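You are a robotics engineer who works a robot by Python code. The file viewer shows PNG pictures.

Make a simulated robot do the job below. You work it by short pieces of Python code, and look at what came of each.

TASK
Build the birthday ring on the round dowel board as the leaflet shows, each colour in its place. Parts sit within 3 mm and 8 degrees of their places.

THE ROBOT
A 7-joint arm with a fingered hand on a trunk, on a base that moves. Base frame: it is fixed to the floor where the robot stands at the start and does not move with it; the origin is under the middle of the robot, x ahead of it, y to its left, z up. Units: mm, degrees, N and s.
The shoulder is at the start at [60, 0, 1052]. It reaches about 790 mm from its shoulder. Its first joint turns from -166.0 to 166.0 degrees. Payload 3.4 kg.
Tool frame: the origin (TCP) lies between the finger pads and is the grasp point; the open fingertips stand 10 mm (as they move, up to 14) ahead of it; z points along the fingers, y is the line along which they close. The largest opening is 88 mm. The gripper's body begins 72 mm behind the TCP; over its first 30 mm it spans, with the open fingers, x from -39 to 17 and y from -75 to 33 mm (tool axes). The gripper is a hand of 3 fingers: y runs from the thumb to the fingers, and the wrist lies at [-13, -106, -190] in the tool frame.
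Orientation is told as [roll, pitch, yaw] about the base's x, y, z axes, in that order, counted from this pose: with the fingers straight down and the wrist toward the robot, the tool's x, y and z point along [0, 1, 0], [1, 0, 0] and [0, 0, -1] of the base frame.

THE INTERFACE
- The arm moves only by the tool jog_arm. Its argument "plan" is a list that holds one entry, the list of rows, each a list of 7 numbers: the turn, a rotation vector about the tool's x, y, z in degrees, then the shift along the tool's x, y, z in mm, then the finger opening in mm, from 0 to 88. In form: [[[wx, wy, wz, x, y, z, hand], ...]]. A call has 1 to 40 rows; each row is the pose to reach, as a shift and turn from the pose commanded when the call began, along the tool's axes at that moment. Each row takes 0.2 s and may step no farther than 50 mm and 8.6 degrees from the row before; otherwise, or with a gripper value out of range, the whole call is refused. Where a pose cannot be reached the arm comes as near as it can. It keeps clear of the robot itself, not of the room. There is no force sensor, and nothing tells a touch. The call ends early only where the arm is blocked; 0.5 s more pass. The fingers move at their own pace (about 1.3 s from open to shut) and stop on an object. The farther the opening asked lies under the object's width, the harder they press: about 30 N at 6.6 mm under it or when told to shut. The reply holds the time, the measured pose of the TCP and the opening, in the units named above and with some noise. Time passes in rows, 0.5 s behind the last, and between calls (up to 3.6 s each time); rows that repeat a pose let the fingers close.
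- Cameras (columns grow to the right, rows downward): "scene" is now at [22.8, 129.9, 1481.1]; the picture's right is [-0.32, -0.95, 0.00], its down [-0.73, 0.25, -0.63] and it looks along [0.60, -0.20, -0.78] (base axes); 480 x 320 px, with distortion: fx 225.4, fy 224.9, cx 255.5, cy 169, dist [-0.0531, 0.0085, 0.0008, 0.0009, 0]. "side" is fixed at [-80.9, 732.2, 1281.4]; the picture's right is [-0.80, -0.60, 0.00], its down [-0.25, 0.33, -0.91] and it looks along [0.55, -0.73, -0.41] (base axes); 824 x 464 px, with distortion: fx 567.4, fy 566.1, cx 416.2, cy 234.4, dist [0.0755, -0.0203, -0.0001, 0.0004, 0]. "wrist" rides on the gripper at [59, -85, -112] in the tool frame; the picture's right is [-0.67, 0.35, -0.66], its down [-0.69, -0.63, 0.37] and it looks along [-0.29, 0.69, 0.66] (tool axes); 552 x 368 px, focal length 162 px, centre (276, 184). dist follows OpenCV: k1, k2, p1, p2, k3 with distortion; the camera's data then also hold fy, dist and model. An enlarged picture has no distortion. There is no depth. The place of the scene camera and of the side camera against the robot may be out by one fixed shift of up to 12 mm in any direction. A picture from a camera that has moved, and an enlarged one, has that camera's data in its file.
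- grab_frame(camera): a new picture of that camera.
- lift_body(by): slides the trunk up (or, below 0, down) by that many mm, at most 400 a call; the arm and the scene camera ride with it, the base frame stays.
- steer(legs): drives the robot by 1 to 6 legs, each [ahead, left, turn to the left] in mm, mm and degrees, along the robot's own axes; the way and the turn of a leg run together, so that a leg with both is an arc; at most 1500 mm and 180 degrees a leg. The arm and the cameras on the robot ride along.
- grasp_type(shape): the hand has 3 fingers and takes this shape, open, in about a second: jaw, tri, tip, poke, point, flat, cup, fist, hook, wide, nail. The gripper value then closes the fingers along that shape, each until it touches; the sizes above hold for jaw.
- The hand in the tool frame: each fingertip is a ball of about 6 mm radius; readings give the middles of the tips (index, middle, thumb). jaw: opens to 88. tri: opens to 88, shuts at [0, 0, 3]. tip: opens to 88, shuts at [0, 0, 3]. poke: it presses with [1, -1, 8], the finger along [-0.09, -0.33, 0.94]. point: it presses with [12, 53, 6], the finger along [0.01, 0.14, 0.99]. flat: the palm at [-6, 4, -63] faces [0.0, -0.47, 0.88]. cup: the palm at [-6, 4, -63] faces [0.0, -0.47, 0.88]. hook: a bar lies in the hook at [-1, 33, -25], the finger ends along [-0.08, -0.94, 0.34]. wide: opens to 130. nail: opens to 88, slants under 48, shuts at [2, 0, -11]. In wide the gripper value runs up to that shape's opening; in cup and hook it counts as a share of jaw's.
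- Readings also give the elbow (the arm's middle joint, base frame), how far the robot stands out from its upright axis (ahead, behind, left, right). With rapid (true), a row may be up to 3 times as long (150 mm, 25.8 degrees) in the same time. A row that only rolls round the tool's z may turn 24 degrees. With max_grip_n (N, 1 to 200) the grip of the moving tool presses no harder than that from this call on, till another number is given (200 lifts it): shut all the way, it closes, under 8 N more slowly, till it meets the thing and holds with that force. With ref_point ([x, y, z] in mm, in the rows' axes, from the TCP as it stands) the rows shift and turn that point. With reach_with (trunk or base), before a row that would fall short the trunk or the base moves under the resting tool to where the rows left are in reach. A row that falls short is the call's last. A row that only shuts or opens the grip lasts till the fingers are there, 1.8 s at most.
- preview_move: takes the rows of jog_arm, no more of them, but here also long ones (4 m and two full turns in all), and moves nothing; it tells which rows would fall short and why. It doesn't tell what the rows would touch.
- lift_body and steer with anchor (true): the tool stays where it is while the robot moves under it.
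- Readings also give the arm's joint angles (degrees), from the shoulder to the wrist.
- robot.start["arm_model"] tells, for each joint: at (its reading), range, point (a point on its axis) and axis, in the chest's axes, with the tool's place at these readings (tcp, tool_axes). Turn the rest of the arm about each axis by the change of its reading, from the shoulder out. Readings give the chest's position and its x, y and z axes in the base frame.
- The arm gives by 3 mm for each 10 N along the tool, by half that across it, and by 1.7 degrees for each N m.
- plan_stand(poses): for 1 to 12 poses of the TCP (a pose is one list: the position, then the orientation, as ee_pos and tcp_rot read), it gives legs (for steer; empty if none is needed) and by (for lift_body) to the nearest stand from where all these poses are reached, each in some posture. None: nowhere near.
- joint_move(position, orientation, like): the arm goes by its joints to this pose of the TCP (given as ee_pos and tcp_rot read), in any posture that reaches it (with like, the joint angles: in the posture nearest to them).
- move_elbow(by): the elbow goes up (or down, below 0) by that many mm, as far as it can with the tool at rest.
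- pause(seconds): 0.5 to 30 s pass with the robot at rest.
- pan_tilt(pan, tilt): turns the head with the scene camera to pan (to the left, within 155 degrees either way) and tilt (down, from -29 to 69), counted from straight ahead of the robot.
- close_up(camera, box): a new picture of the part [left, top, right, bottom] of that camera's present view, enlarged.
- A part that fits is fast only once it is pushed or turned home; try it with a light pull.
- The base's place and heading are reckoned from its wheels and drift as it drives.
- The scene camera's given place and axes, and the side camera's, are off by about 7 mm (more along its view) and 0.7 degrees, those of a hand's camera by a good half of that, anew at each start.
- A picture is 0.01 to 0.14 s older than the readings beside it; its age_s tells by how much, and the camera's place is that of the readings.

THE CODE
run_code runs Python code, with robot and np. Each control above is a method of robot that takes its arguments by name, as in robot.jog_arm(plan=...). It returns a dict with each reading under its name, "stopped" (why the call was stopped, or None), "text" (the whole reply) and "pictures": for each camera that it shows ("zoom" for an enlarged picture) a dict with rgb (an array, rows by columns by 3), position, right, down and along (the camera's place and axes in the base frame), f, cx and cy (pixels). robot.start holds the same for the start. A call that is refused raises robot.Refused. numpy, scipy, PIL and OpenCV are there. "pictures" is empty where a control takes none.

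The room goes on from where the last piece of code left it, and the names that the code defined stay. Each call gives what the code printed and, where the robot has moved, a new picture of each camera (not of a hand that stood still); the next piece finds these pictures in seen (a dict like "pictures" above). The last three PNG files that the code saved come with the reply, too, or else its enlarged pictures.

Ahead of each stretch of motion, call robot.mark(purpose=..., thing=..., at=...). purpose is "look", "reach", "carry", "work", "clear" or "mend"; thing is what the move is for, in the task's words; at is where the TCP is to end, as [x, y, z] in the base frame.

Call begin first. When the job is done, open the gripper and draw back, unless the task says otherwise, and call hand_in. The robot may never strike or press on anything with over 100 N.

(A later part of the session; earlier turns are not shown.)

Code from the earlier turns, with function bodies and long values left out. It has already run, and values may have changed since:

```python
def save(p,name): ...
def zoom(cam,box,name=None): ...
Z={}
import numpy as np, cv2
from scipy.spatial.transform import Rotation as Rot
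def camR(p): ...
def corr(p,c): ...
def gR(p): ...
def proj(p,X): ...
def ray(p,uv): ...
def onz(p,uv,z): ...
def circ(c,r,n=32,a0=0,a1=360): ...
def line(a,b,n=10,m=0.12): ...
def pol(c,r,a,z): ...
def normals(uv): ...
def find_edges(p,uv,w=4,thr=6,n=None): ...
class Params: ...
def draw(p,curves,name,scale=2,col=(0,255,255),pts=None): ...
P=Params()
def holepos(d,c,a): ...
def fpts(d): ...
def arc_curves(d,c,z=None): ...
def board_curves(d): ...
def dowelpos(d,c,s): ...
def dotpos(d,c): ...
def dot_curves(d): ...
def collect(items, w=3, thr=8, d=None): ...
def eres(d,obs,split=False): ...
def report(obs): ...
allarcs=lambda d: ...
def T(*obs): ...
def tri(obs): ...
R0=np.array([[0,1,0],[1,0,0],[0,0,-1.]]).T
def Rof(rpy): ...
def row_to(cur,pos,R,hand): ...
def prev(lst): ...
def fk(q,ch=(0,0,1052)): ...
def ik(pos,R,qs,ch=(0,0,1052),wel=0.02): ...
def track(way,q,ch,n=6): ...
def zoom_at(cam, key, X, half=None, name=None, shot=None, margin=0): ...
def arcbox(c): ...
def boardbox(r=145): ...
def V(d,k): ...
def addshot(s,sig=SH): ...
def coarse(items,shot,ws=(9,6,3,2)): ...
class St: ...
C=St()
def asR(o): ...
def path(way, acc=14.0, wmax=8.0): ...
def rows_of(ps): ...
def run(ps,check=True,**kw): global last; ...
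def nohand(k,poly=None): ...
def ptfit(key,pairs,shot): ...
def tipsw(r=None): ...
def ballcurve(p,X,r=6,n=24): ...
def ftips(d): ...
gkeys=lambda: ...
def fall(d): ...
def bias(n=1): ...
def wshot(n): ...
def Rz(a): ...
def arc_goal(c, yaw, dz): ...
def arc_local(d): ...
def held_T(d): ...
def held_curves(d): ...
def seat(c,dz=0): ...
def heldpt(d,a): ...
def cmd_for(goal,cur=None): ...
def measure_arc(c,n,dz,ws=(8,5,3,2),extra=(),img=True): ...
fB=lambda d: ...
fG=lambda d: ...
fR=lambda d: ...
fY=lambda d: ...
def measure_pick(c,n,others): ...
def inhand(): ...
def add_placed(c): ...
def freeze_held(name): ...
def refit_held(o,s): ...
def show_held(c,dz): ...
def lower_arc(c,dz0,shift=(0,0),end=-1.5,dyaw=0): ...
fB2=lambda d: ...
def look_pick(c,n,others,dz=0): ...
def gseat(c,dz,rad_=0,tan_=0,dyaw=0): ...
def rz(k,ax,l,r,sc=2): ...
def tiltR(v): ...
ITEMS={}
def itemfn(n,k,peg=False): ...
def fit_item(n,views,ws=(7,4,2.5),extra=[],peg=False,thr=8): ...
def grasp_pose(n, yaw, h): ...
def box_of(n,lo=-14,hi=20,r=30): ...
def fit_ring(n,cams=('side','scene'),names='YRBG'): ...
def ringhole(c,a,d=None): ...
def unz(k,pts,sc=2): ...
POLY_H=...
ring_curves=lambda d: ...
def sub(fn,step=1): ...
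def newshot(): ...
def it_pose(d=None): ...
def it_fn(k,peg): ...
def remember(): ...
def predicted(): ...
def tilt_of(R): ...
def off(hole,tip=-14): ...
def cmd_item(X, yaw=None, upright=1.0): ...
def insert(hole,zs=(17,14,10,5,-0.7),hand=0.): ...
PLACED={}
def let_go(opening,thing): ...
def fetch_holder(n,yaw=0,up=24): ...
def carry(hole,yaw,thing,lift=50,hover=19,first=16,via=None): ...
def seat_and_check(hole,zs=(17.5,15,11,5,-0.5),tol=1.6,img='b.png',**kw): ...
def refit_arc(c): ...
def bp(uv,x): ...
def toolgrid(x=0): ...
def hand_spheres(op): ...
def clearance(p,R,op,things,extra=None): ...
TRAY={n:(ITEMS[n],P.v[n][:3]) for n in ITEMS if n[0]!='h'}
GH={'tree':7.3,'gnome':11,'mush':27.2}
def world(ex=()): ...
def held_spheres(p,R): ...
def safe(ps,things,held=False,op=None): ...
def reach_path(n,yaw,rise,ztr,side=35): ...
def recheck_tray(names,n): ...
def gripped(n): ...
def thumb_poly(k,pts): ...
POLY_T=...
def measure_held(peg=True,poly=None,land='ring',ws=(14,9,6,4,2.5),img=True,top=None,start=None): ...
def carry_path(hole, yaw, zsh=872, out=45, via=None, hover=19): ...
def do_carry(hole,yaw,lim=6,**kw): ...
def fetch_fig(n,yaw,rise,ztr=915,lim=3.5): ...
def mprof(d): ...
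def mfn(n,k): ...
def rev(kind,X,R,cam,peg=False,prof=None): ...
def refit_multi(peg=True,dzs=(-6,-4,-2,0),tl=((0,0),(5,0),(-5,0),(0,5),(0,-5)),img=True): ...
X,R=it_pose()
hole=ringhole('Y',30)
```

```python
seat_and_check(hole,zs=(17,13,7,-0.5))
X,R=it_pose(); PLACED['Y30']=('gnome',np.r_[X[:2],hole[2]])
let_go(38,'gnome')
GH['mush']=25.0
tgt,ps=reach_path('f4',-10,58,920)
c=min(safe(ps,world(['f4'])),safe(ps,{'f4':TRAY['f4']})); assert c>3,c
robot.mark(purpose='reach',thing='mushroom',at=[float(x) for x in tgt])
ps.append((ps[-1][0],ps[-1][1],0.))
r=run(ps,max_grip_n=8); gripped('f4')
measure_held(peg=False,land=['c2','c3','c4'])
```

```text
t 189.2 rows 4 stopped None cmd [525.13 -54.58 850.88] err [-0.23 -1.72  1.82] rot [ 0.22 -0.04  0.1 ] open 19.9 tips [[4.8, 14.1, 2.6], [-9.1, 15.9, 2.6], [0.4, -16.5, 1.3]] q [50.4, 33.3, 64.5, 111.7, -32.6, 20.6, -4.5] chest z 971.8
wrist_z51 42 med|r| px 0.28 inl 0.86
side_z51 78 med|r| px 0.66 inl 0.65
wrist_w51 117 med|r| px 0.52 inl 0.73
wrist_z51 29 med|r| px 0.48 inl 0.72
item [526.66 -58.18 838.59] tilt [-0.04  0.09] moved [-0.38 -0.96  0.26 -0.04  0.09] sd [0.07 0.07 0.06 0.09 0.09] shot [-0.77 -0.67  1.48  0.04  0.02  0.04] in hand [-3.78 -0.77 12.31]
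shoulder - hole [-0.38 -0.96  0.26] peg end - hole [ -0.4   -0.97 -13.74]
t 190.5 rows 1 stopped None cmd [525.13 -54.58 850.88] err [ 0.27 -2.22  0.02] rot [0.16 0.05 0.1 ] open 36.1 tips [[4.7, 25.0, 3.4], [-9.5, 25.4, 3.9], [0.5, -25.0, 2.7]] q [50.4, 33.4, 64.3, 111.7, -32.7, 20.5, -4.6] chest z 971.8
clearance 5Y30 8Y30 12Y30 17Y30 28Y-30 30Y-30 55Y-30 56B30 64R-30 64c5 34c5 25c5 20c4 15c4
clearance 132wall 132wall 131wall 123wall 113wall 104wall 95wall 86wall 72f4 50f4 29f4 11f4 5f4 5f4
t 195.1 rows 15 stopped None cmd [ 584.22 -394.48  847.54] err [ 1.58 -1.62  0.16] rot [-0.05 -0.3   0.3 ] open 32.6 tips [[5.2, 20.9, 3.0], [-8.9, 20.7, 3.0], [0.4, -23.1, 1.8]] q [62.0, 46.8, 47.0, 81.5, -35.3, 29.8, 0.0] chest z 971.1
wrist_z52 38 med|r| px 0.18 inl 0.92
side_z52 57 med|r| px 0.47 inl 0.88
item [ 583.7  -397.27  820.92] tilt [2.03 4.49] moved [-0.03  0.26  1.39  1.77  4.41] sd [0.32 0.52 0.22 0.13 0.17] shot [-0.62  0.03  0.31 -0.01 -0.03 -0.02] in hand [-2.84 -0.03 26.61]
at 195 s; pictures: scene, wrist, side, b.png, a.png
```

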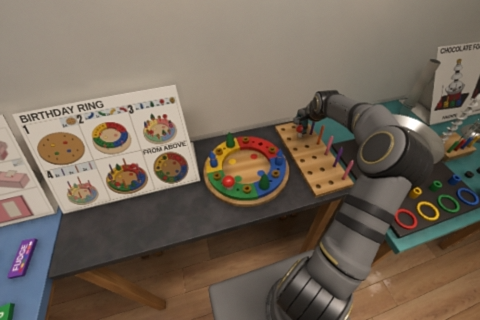

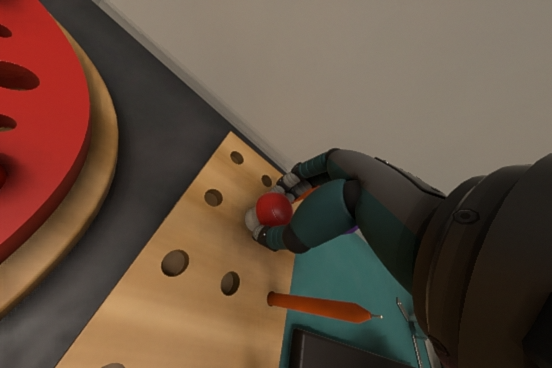

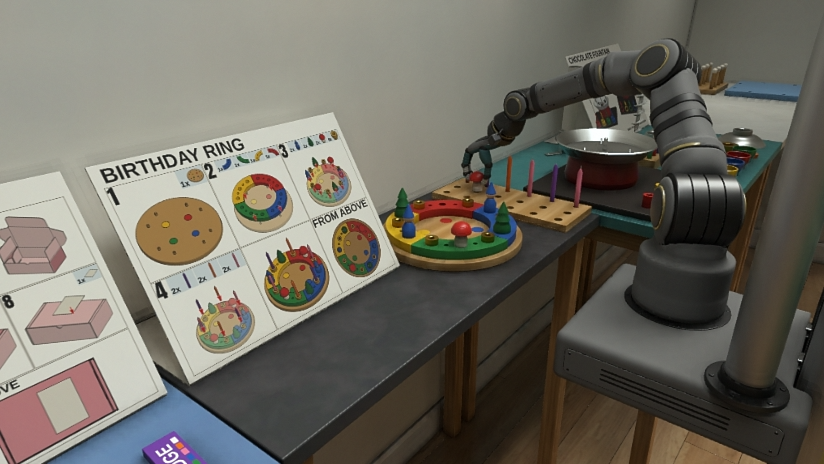

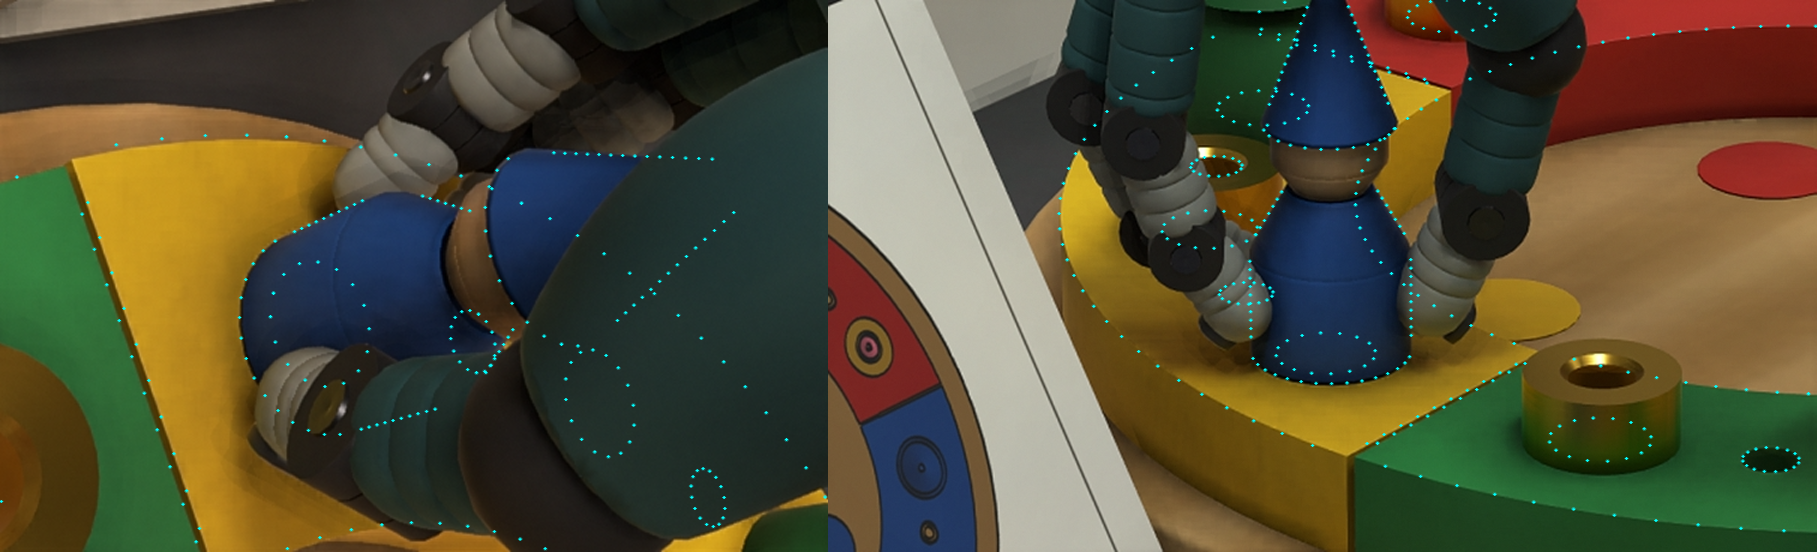

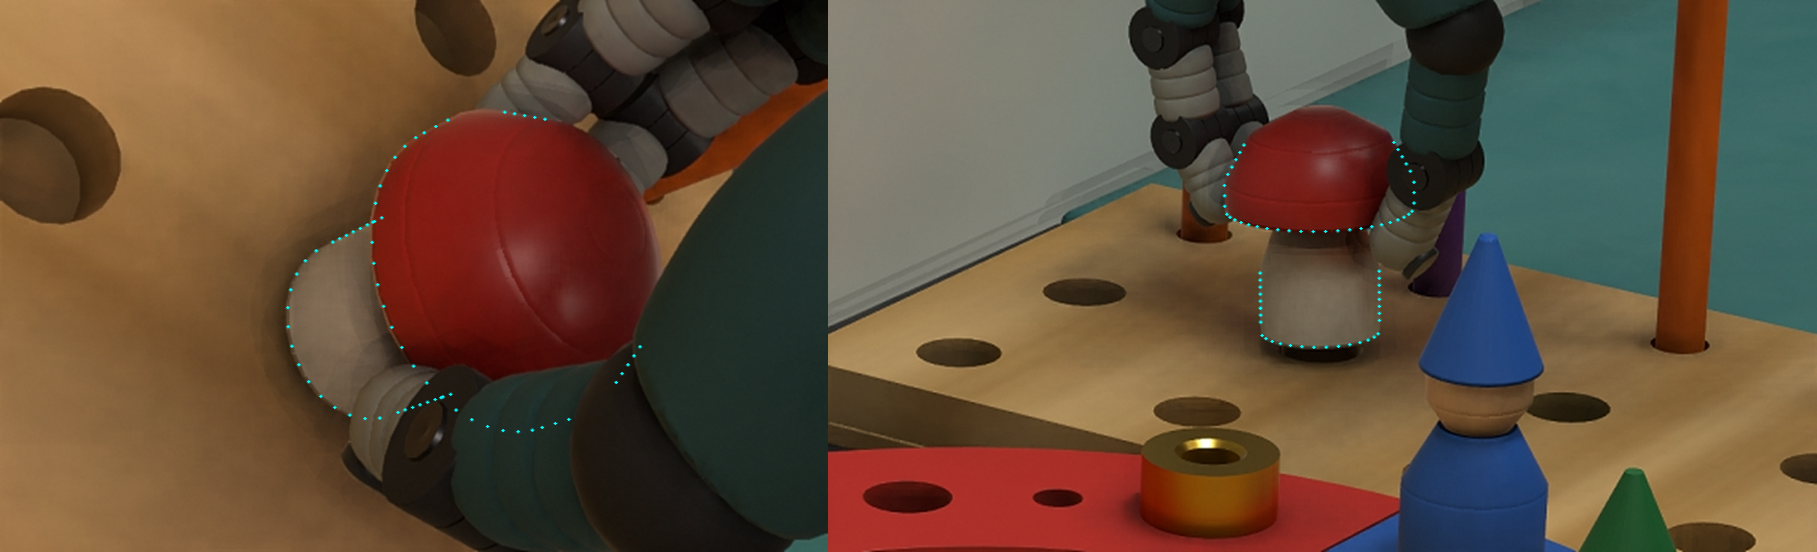

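```python
hole=ringhole('R',0); do_carry(hole,-5,zsh=880,out=45,hover=23)
measure_held(); refit_multi(dzs=(-3,0,3),tl=((0,0),(5,0),(-5,0),(0,6),(0,12),(0,-5))); refit_arc('R'); hole=ringhole('R',0); off(hole)
```

```text
clearance 17c4 21c4 21c4 28c4 51c4 54R-30 38R-30 36R-30 35R-30 33R-30
t 197.5 rows 10 stopped None cmd [ 569.72 -230.22  887.79] err [-0.02 -0.58 -0.19] rot [ 0.13  0.06 -0.09] open 26.8 tips [[4.2, 17.7, 2.6], [-8.2, 18.1, 4.0], [0.6, -19.9, 1.8]] q [50.7, 22.9, 45.3, 106.1, -37.9, 18.5, 23.2] chest z 972.8
elbow [165.6, -229.0, 1204.5]
wrist_z53 26 med|r| px 0.36 inl 0.81
side_z53 37 med|r| px 1.23 inl 0.46
wrist_w53 144 med|r| px 0.18 inl 0.92
wrist_z53 50 med|r| px 0.25 inl 0.90
item [ 567.94 -233.46  864.88] tilt [-0.11  0.94] moved [-3.65  0.34  3.55 -0.11  0.94] sd [0.18 0.17 0.1  0.22 0.28] shot [-1.08 -0.15  0.21 -0.04 -0.01  0.04] in hand [-2.9  -3.38 22.77]
[(84, array([-9.43,  4.23,  4.21,  7.56, 12.49])), (82, array([-9.47,  4.28,  4.23,  7.68, 12.67])), (79, array([-9.48,  4.28,  4.21,  7.71, 12.74])), (79, array([-9.48,  4.28,  4.21,  7.71, 12.74]))]
wrist_z53 39 med|r| px 0.20 inl 0.95
side_z53 56 med|r| px 0.40 inl 0.79
item [ 562.12 -229.53  865.54] tilt [ 7.64 12.57] in hand [ 0.48 -9.46 21.52]
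arc R [-0.16  0.13 -1.01] -> [-0.36  0.39 -0.93]
shoulder - hole [-9.51  4.31 27.34] peg end - hole [-12.56   6.17  13.81]
at 198 s; pictures: scene, wrist, side, a.png
```

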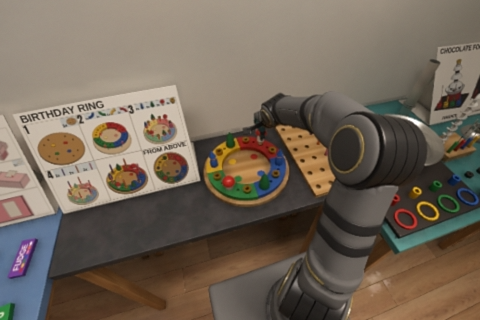

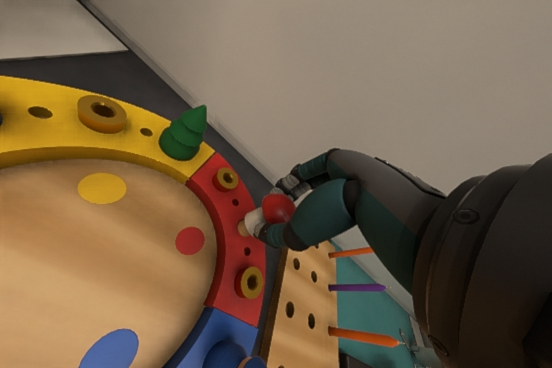

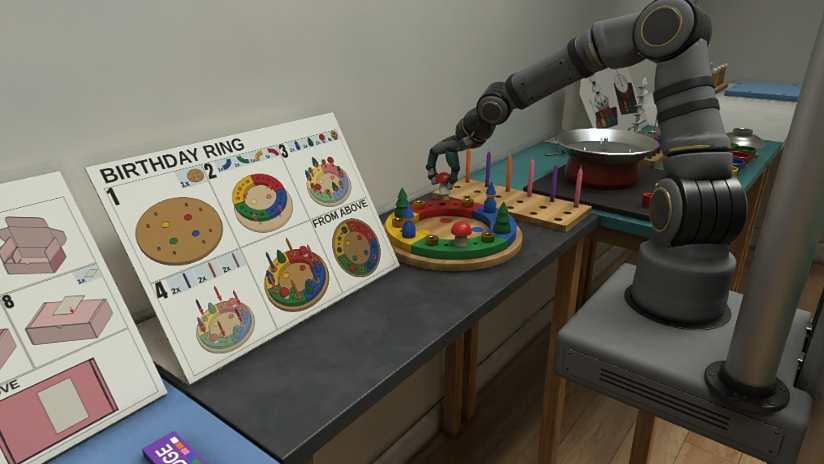

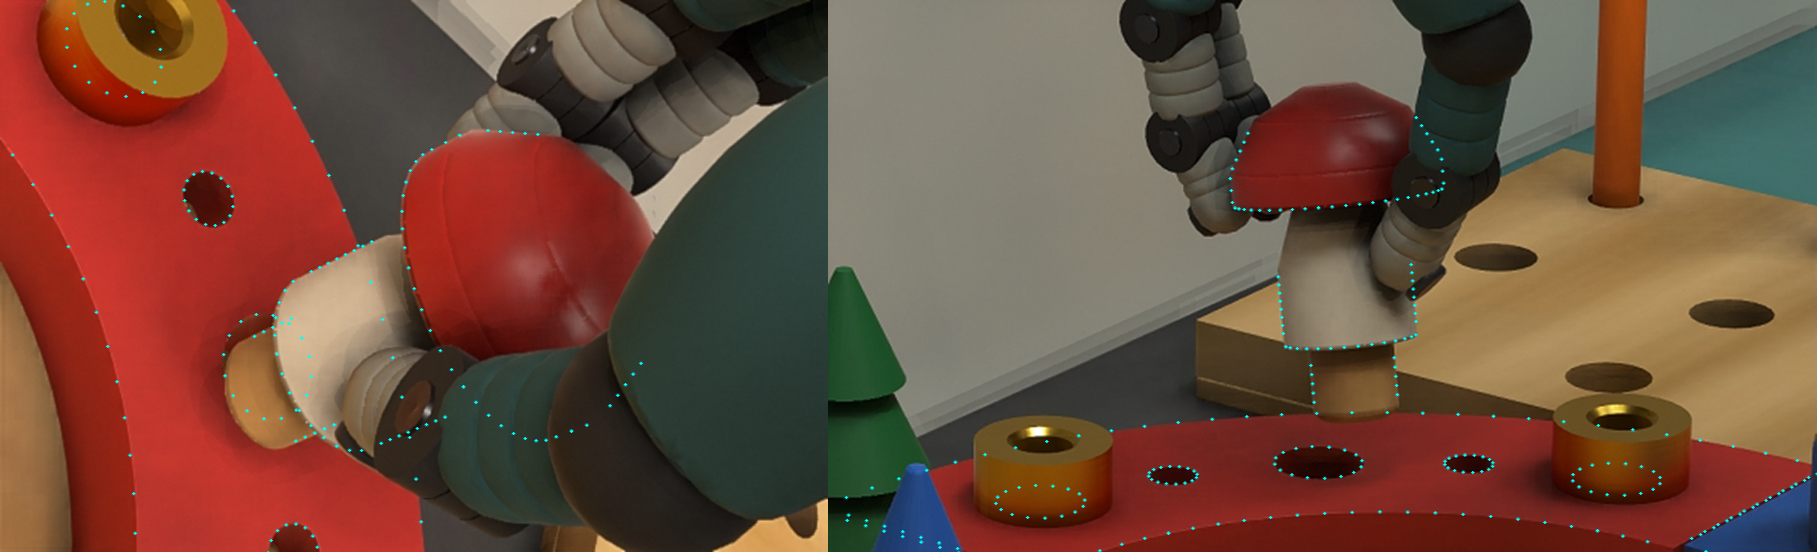

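```python
g=cmd_item(hole+[0,0,18]); gf=cmd_item(hole)
print(g[0],np.degrees(Rot.from_matrix(g[1]@R0.T).as_euler('xyz')),clearance(gf[0],gf[1],30,world()),clearance(gf[0],gf[1],58,world()))
ps=path([(g[0],g[1],0,10)],wmax=5.5); safe(ps,world(),held=True,op=30)
r=run(ps); print(r['elbow'])
measure_held(); refit_multi(dzs=(-2,0,2),tl=((0,0),(0,4),(4,0))); off(hole)
```

```text
[ 574.19 -231.47  879.55] [ -8.06 -17.99  -3.64] (np.float64(19.842859463761606), 'R-30') (np.float64(13.805282382030414), 'R-30')
clearance 29R-30 30R-30 30R-30 29R-30
t 199.2 rows 4 stopped None cmd [ 574.19 -231.47  879.55] err [ 0.01  0.27 -0.65] rot [-0.14 -0.11 -0.  ] open 27.5 tips [[4.2, 17.7, 2.6], [-10.2, 17.8, 2.9], [1.6, -19.8, 2.6]] q [-31.3, 20.6, -45.1, 117.9, -41.3, -12.3, 43.3] chest z 972.5
[179.1, -113.3, 1208.5]
wrist_z54 39 med|r| px 0.35 inl 0.87
side_z54 60 med|r| px 0.41 inl 0.83
wrist_w54 127 med|r| px 0.16 inl 0.97
wrist_z54 58 med|r| px 0.21 inl 0.97
item [ 571.55 -233.28  855.65] tilt [ 1.14 -0.72] moved [ 0.15  0.25 -0.68  1.14 -0.72] sd [0.1  0.12 0.09 0.15 0.16] shot [-0.36  0.32 -0.29 -0.07  0.01  0.03] in hand [ 1.12 -9.78 22.02]
[(81, array([ 0.17,  0.25, -0.69,  1.14, -0.75])), (81, array([ 0.17,  0.25, -0.69,  1.14, -0.75])), (81, array([ 0.17,  0.25, -0.69,  1.14, -0.75])), (81, array([ 0.17,  0.25, -0.69,  1.14, -0.75]))]
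wrist_z54 39 med|r| px 0.37 inl 0.87
side_z54 59 med|r| px 0.39 inl 0.90
item [ 571.57 -233.29  855.65] tilt [ 1.14 -0.75] in hand [ 1.12 -9.76 22.03]
shoulder - hole [ 0.17  0.25 17.32] peg end - hole [0.35 0.53 3.32]
at 199 s; pictures: scene, wrist, side, a.png
```

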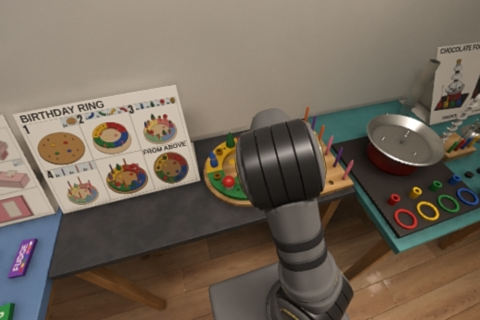

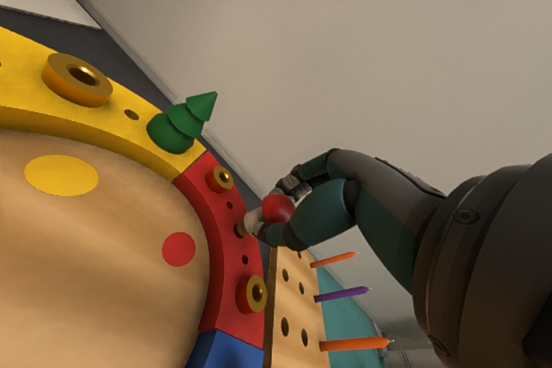

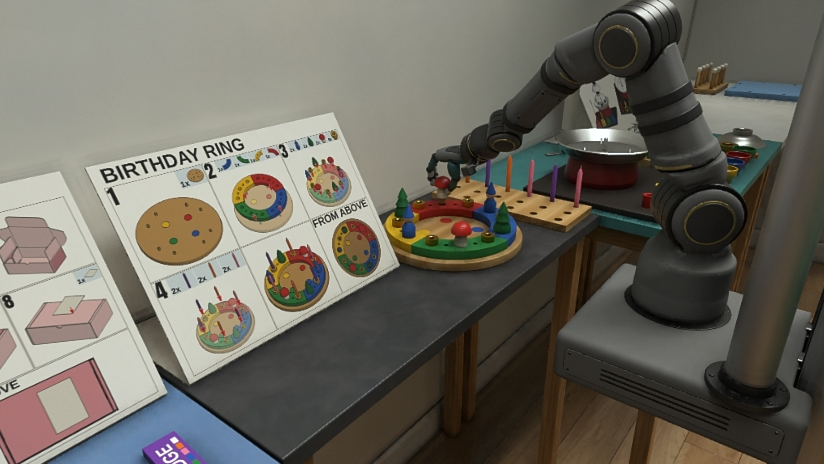

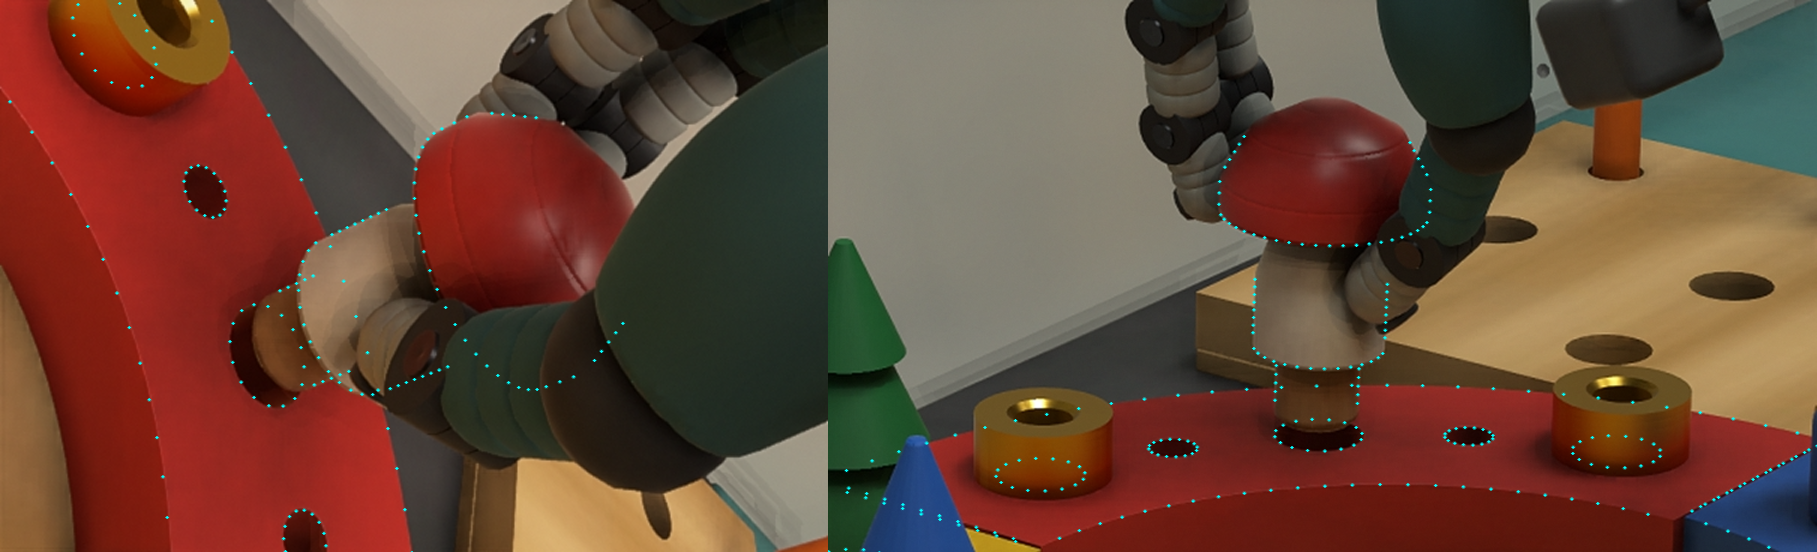

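```python
seat_and_check(hole,zs=(15.5,12,6,-0.5),tol=1.8)
X,R=it_pose(); PLACED['R0']=('mush',np.r_[X[:2],hole[2]])
let_go(54,'mushroom')
HN={'B0':('B',0),'G30':('G',30),'G-30':('G',-30),'R-30':('R',-30),'R30':('R',30),'Y0':('Y',0)}
for k,(c,a) in HN.items():
    ITEMS['H'+k]='holder'; P.add('H'+k,np.r_[ringhole(c,a),0,0],[.7,.7,.25,.5,.5])
zoom_at('side','side_tmp',np.vstack([boardbox(),boardbox()+[0,0,85]]),margin=3,name='c.png')
recheck_tray(['c0','c1','c2','c3'],55)
```

```text
t 200.3 rows 4 stopped None cmd [ 574.33 -231.24  861.66] err [-0.73 -0.96  0.34] rot [-0.19  0.02 -0.1 ] open 27.5 tips [[4.2, 17.7, 2.6], [-9.3, 18.8, 2.8], [0.8, -20.2, 1.9]] q [-33.4, 24.7, -47.2, 118.1, -37.4, -14.3, 41.3] chest z 972.6
wrist_z55 39 med|r| px 0.17 inl 0.92
side_z55 48 med|r| px 0.38 inl 0.83
wrist_w55 114 med|r| px 0.22 inl 0.89
wrist_z55 52 med|r| px 0.21 inl 0.96
item [ 571.47 -233.72  838.99] tilt [-0.22 -0.36] moved [ 0.07 -0.19  0.66 -0.22 -0.36] sd [0.11 0.12 0.09 0.14 0.19] shot [-0.44 -1.19  0.18 -0.01  0.02  0.05] in hand [ 0.76 -9.34 20.99]
shoulder - hole [ 0.07 -0.19  0.66] peg end - hole [  0.16  -0.24 -13.34]
t 201.7 rows 1 stopped None cmd [ 574.33 -231.24  861.66] err [ 0.77 -1.96 -1.76] rot [-0.18  0.12 -0.1 ] open 52.9 tips [[6.1, 32.9, 3.7], [-10.6, 33.1, 3.0], [-0.1, -33.3, 1.9]] q [-33.4, 24.9, -47.2, 118.1, -37.3, -14.4, 41.3] chest z 972.5
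c0 shift [-0.23  0.12  0.   -0.43 -0.09] 66 inl 0.52
c1 shift [-0.47  0.05 -0.03 -0.63 -0.02] 66 inl 0.58
c2 shift [-0.01  0.09  0.07 -0.08 -0.03] 66 inl 0.55
c3 shift [ 0.02  0.29 -0.   -0.34 -0.31] 59 inl 0.80
at 202 s; pictures: scene, wrist, side, a.png, b.png, c.png
```

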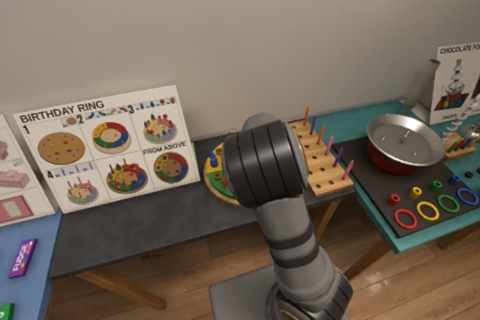

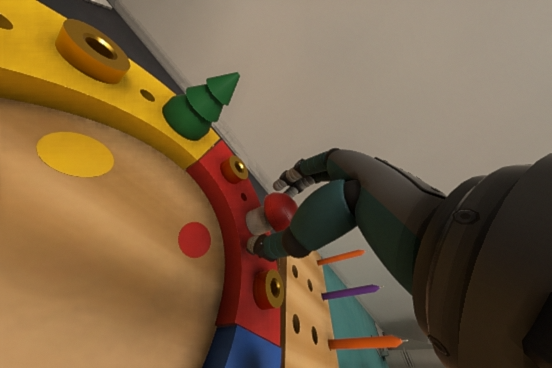

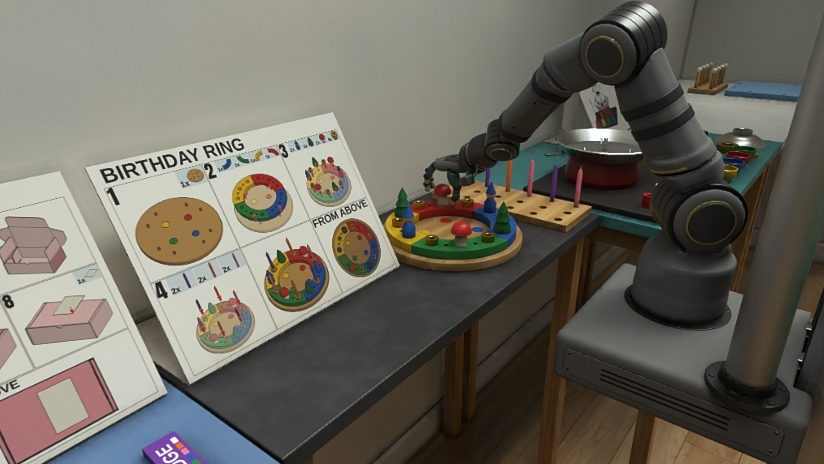

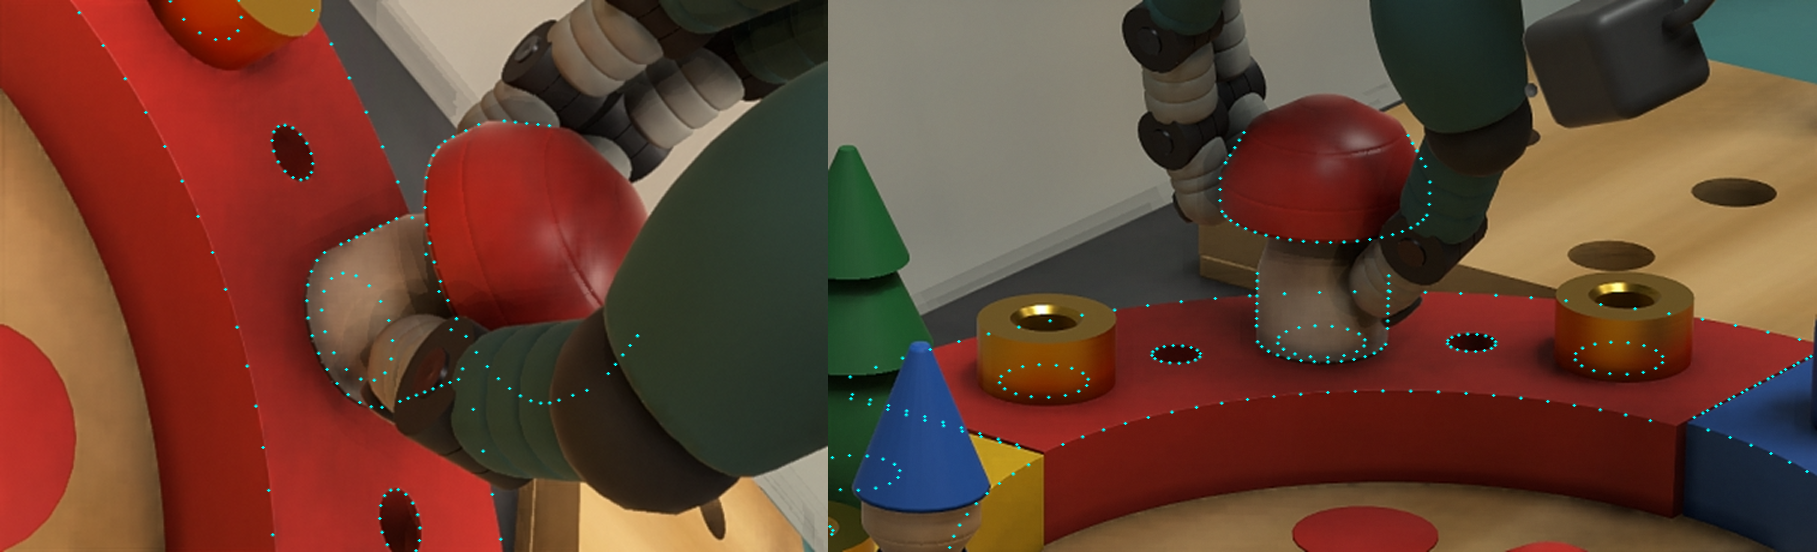

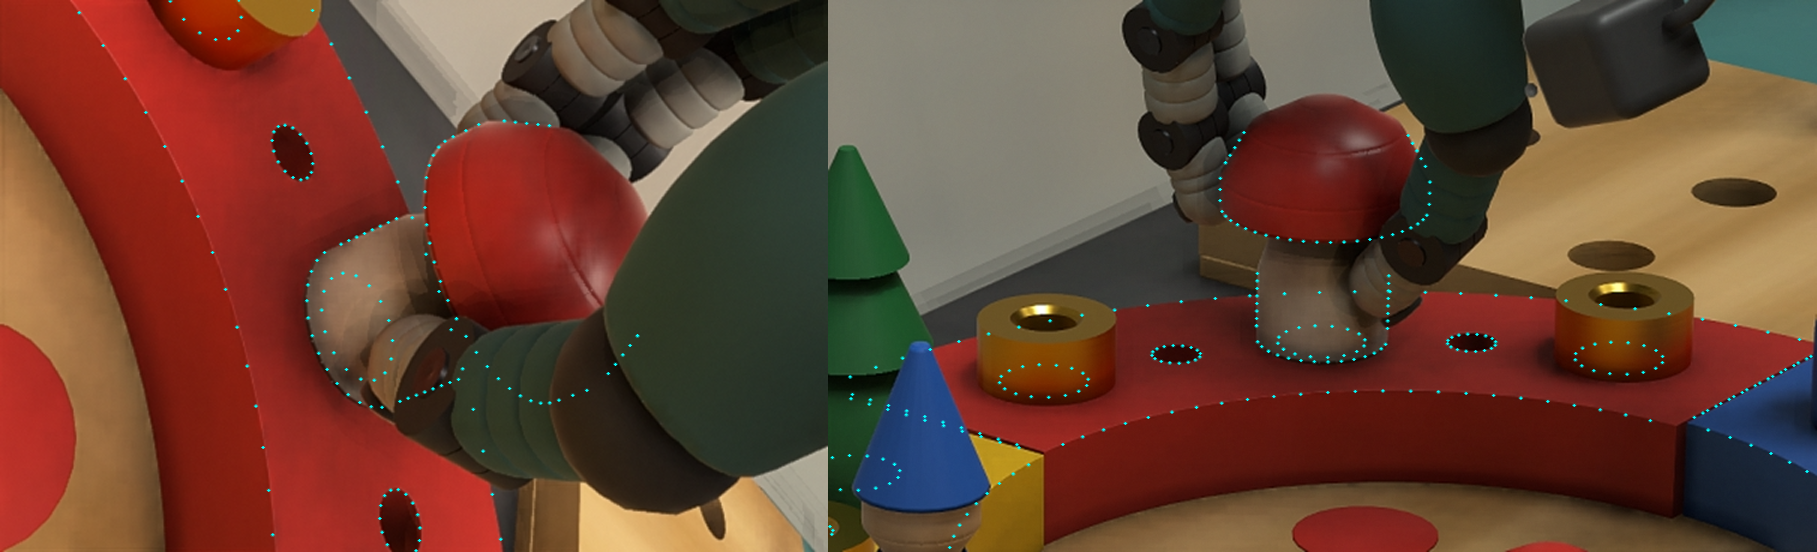

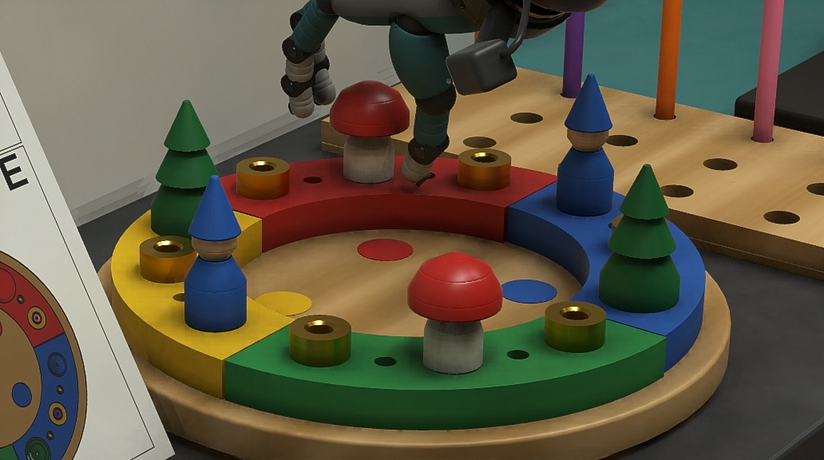

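View /tmp

```text
4.0K	/tmp
```

```python
import inspect
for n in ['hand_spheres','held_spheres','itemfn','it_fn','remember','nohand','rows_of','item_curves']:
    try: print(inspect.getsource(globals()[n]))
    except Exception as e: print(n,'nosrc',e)
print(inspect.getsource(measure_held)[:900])
print(POLY_H,POLY_T)
import os; print(os.getcwd())
z=zoom_at('side','side_ov',np.array([[350,-460,800],[650,-460,800],[350,-40,800],[650,-40,930],[350,-460,930]]),name='a.png')
z=zoom_at('scene','scene_ov',np.array([[350,-460,800],[650,-460,800],[350,-40,800],[650,-40,930],[350,-460,930]]),name='b.png')
save(robot.grab_frame(camera='wrist')['pictures']['wrist'],'c.png')
```

```text
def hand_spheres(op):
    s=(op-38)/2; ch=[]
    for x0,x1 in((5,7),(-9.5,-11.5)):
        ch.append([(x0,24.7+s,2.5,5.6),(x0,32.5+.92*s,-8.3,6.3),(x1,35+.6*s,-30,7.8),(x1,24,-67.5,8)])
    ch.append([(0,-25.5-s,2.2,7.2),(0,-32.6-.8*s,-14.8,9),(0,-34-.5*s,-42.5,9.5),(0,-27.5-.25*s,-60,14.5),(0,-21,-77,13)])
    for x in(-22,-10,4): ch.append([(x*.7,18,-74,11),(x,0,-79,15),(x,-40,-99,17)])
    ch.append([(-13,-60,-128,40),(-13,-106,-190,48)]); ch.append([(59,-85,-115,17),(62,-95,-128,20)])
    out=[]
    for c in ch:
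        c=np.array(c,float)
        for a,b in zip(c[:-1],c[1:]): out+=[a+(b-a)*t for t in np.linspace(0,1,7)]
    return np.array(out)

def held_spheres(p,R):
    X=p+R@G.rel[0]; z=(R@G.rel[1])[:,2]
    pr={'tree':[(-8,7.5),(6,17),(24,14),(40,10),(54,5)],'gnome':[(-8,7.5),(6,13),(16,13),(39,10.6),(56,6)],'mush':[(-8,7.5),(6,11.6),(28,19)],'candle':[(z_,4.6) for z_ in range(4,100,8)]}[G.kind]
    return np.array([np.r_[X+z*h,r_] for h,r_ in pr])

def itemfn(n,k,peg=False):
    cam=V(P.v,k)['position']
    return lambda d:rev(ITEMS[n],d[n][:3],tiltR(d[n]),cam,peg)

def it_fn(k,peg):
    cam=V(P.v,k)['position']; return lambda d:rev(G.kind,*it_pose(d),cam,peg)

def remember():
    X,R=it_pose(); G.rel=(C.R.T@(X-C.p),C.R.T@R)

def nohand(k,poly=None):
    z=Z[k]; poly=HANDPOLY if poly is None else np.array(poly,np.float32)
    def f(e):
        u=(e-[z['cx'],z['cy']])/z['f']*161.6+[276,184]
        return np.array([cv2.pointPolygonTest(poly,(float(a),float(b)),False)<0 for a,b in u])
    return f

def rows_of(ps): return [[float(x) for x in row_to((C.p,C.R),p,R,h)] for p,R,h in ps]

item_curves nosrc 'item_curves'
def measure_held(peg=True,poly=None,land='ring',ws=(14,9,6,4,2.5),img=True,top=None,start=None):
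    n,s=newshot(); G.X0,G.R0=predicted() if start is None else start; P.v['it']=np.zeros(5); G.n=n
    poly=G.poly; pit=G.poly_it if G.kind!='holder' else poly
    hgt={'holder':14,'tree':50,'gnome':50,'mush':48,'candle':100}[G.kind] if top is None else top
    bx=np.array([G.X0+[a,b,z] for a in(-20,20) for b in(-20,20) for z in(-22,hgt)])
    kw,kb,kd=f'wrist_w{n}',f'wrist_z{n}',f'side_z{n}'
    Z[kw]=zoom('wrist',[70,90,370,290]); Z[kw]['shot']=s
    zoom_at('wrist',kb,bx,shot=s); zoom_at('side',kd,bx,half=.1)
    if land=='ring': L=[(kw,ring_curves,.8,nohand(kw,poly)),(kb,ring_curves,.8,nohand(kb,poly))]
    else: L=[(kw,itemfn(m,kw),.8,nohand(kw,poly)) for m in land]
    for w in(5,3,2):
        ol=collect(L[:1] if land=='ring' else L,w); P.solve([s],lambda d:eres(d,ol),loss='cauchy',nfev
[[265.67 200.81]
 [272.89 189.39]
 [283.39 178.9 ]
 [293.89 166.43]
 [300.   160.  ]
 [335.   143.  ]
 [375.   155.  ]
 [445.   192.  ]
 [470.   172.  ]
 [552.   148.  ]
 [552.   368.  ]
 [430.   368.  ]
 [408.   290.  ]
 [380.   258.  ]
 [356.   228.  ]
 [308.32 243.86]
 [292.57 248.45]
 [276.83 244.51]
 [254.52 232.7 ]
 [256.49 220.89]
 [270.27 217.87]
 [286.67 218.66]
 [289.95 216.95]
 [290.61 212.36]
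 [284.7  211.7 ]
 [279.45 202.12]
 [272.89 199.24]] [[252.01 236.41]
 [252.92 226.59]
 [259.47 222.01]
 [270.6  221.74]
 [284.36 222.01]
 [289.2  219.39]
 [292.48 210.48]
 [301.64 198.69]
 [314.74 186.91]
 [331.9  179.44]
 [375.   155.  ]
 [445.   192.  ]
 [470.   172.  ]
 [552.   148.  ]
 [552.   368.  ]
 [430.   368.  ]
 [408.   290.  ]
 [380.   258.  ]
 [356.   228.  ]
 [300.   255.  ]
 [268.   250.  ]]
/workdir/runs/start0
at 202 s; pictures: a.png, b.png, c.png
```

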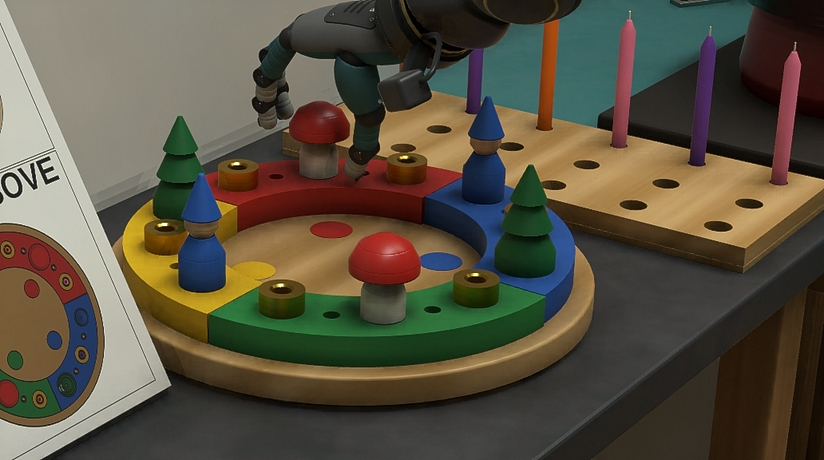

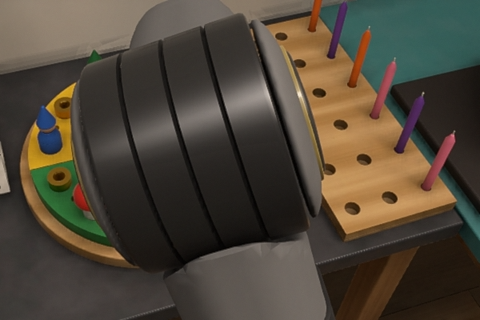

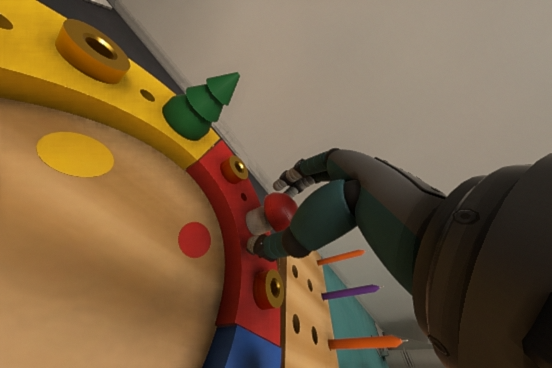

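```python
recheck_tray(['c0','c1','c2'],'k0')
INC=np.array([-2.9,1.0]); HC=60.; OPC=26.
def cgrasp(n,yaw,h=None):
    v=P.v[n]; R=Rof([0,0,yaw]); return v[:3]+tiltR(v)@[0,0,HC if h is None else h]-R@[INC[0],INC[1],3.0]
def wristd(p,R): return np.linalg.norm(p+R@[-13,-106,-190]-np.array([70,-151,971]))
print([ (n,P.v[n]) for n in TRAY])
yaw=-15; tgt=cgrasp('c0',yaw); top=P.v['c0'][2]+104.5+11
for up in ([0,0,40],[-3,2,40],[-6,3,40],[-10,6,40]):
    way=[(C.p+up,C.R,C.h,22,10),(C.p+np.array(up)+[-25,-20,26],C.R,C.h,35,20),(np.r_[tgt[:2]+[20,40],top+18],yaw,OPC,48,30),(np.r_[tgt[:2],top+6],yaw,OPC,35,14),(tgt+[0,0,12],yaw,OPC,28,6),(tgt,yaw,OPC,11)]
    ps=path(way); print(up,len(ps)); safe(ps,world(['c0'])); safe(ps,{'c0':TRAY['c0']})
print(wristd(tgt,Rof([0,0,yaw])))
print(robot.preview_move(plan=[rows_of(ps)])['text'])
```

```text
c0 shift [-0.26  0.11  0.   -0.45 -0.09] 66 inl 0.47
c1 shift [-0.49  0.05 -0.04 -0.66 -0.03] 66 inl 0.56
c2 shift [-0.04  0.1   0.07 -0.11 -0.06] 66 inl 0.53
[('c0', array([ 355.2 , -443.32,  807.1 ,    0.16,    0.29])), ('c1', array([ 412.48, -443.34,  807.15,   -0.03,    0.02])), ('c2', array([ 468.83, -442.6 ,  806.89,    0.26,    0.37])), ('c3', array([ 526.18, -442.65,  806.7 ,    0.26,    0.25])), ('c4', array([ 583.15, -442.84,  806.57,    0.15,    0.36])), ('c5', array([ 641.19, -443.22,  806.43,   -0.1 ,   -0.2 ]))]
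[0, 0, 40] 14
clearance 4R0 3R0 11R0 32R0 20B30 26B30 58B30 61c1 36c1 31c1 25c1 18c1 15c1 13c1
clearance 83wall 83wall 86wall 98wall 123wall 156c0 117c0 80c0 49c0 25c0 12c0 9c0 9c0 9c0
[-3, 2, 40] 14
clearance 5R0 4R0 13R0 33B30 18B30 24B30 58B30 61c1 36c1 31c1 25c1 18c1 15c1 13c1
clearance 83wall 84wall 88wall 101wall 125wall 156c0 117c0 80c0 49c0 24c0 12c0 9c0 9c0 9c0
[-6, 3, 40] 14
clearance 5R0 5R0 15R0 32B30 17B30 23B30 58B30 61c1 36c1 31c1 25c1 18c1 15c1 13c1
clearance 84wall 86wall 91wall 104wall 127wall 156c0 117c0 80c0 49c0 24c0 12c0 9c0 9c0 9c0
[-10, 6, 40] 14
clearance 6R0 7R0 18R0 31B30 14B30 21B30 56B30 62c1 36c1 31c1 25c1 18c1 15c1 13c1
clearance 84wall 87wall 94wall 107wall 130wall 158c0 118c0 81c0 50c0 25c0 12c0 9c0 9c0 9c0
339.92616614462116
every row is in reach
fingertips at the last pose, as now bent (base frame): [[389.0, -444.0, 866.0], [385.0, -459.0, 867.0], [324.0, -433.0, 868.0]]
at 202 s; pictures: scene, wrist, side, 607_zoom.png
```

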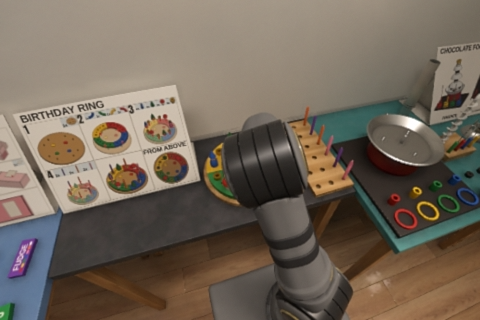

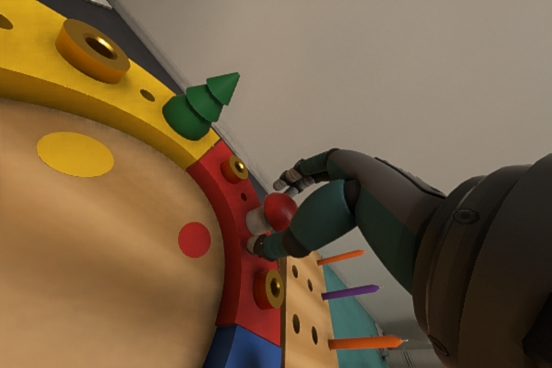

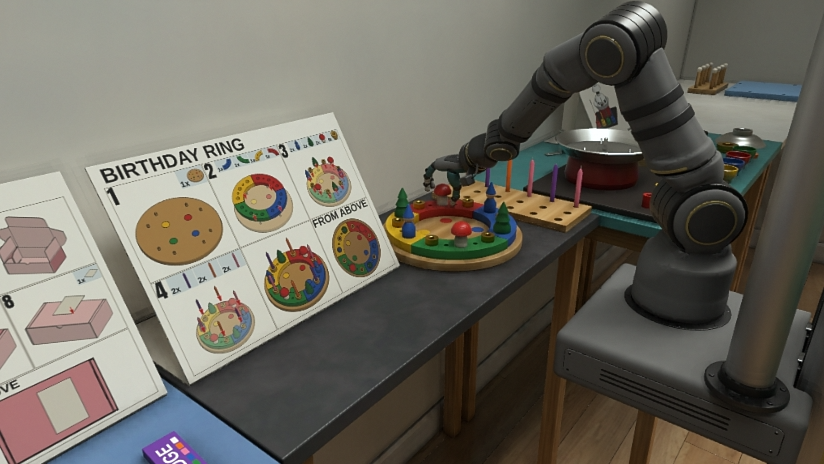

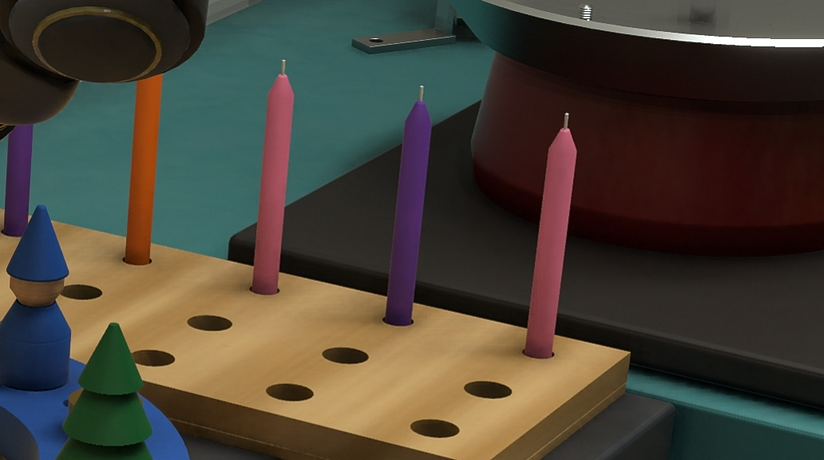

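```python
k='side_tk0'
for m in ['c0','c1','c2']:
    o=collect([(k,itemfn(m,k),.6)],3,8); rr=eres(P.v,o)*.6; print(m,np.round(rr[::4],1))
print('mm/px',np.linalg.norm(V(P.v,k)['position']-P.v['c0'][:3])/Z[k]['f'])
draw(V(P.v,k),sum([itemfn(m,k)(P.v) for m in ['c0','c1','c2']],[]),'a.png',1.5)
zoom('side',[310,210,410,290],'b.png'); zoom('side',[185,225,345,360],'c.png')
```

```text
c0 [ 1.9  1.9  1.8  1.7 -0.6 -0.7 -0.8  1.5  1.5  1.3  1.3 -1.  -1.  -1.2  0.1 -0.8  0.5]
c1 [ 1.6  1.7  1.7  1.7 -1.1 -1.  -1.1  1.5  1.5  1.5  1.2 -1.  -0.9 -0.9 -0.2 -0.7  0.7]
c2 [ 1.6  1.8  1.7  1.5 -0.3 -0.3 -0.3  1.4  1.2  1.3  1.  -0.5 -0.7 -0.7  0.6 -0.3  0.2]
mm/px 0.3931611038205973
at 202 s; pictures: a.png, b.png, c.png
```

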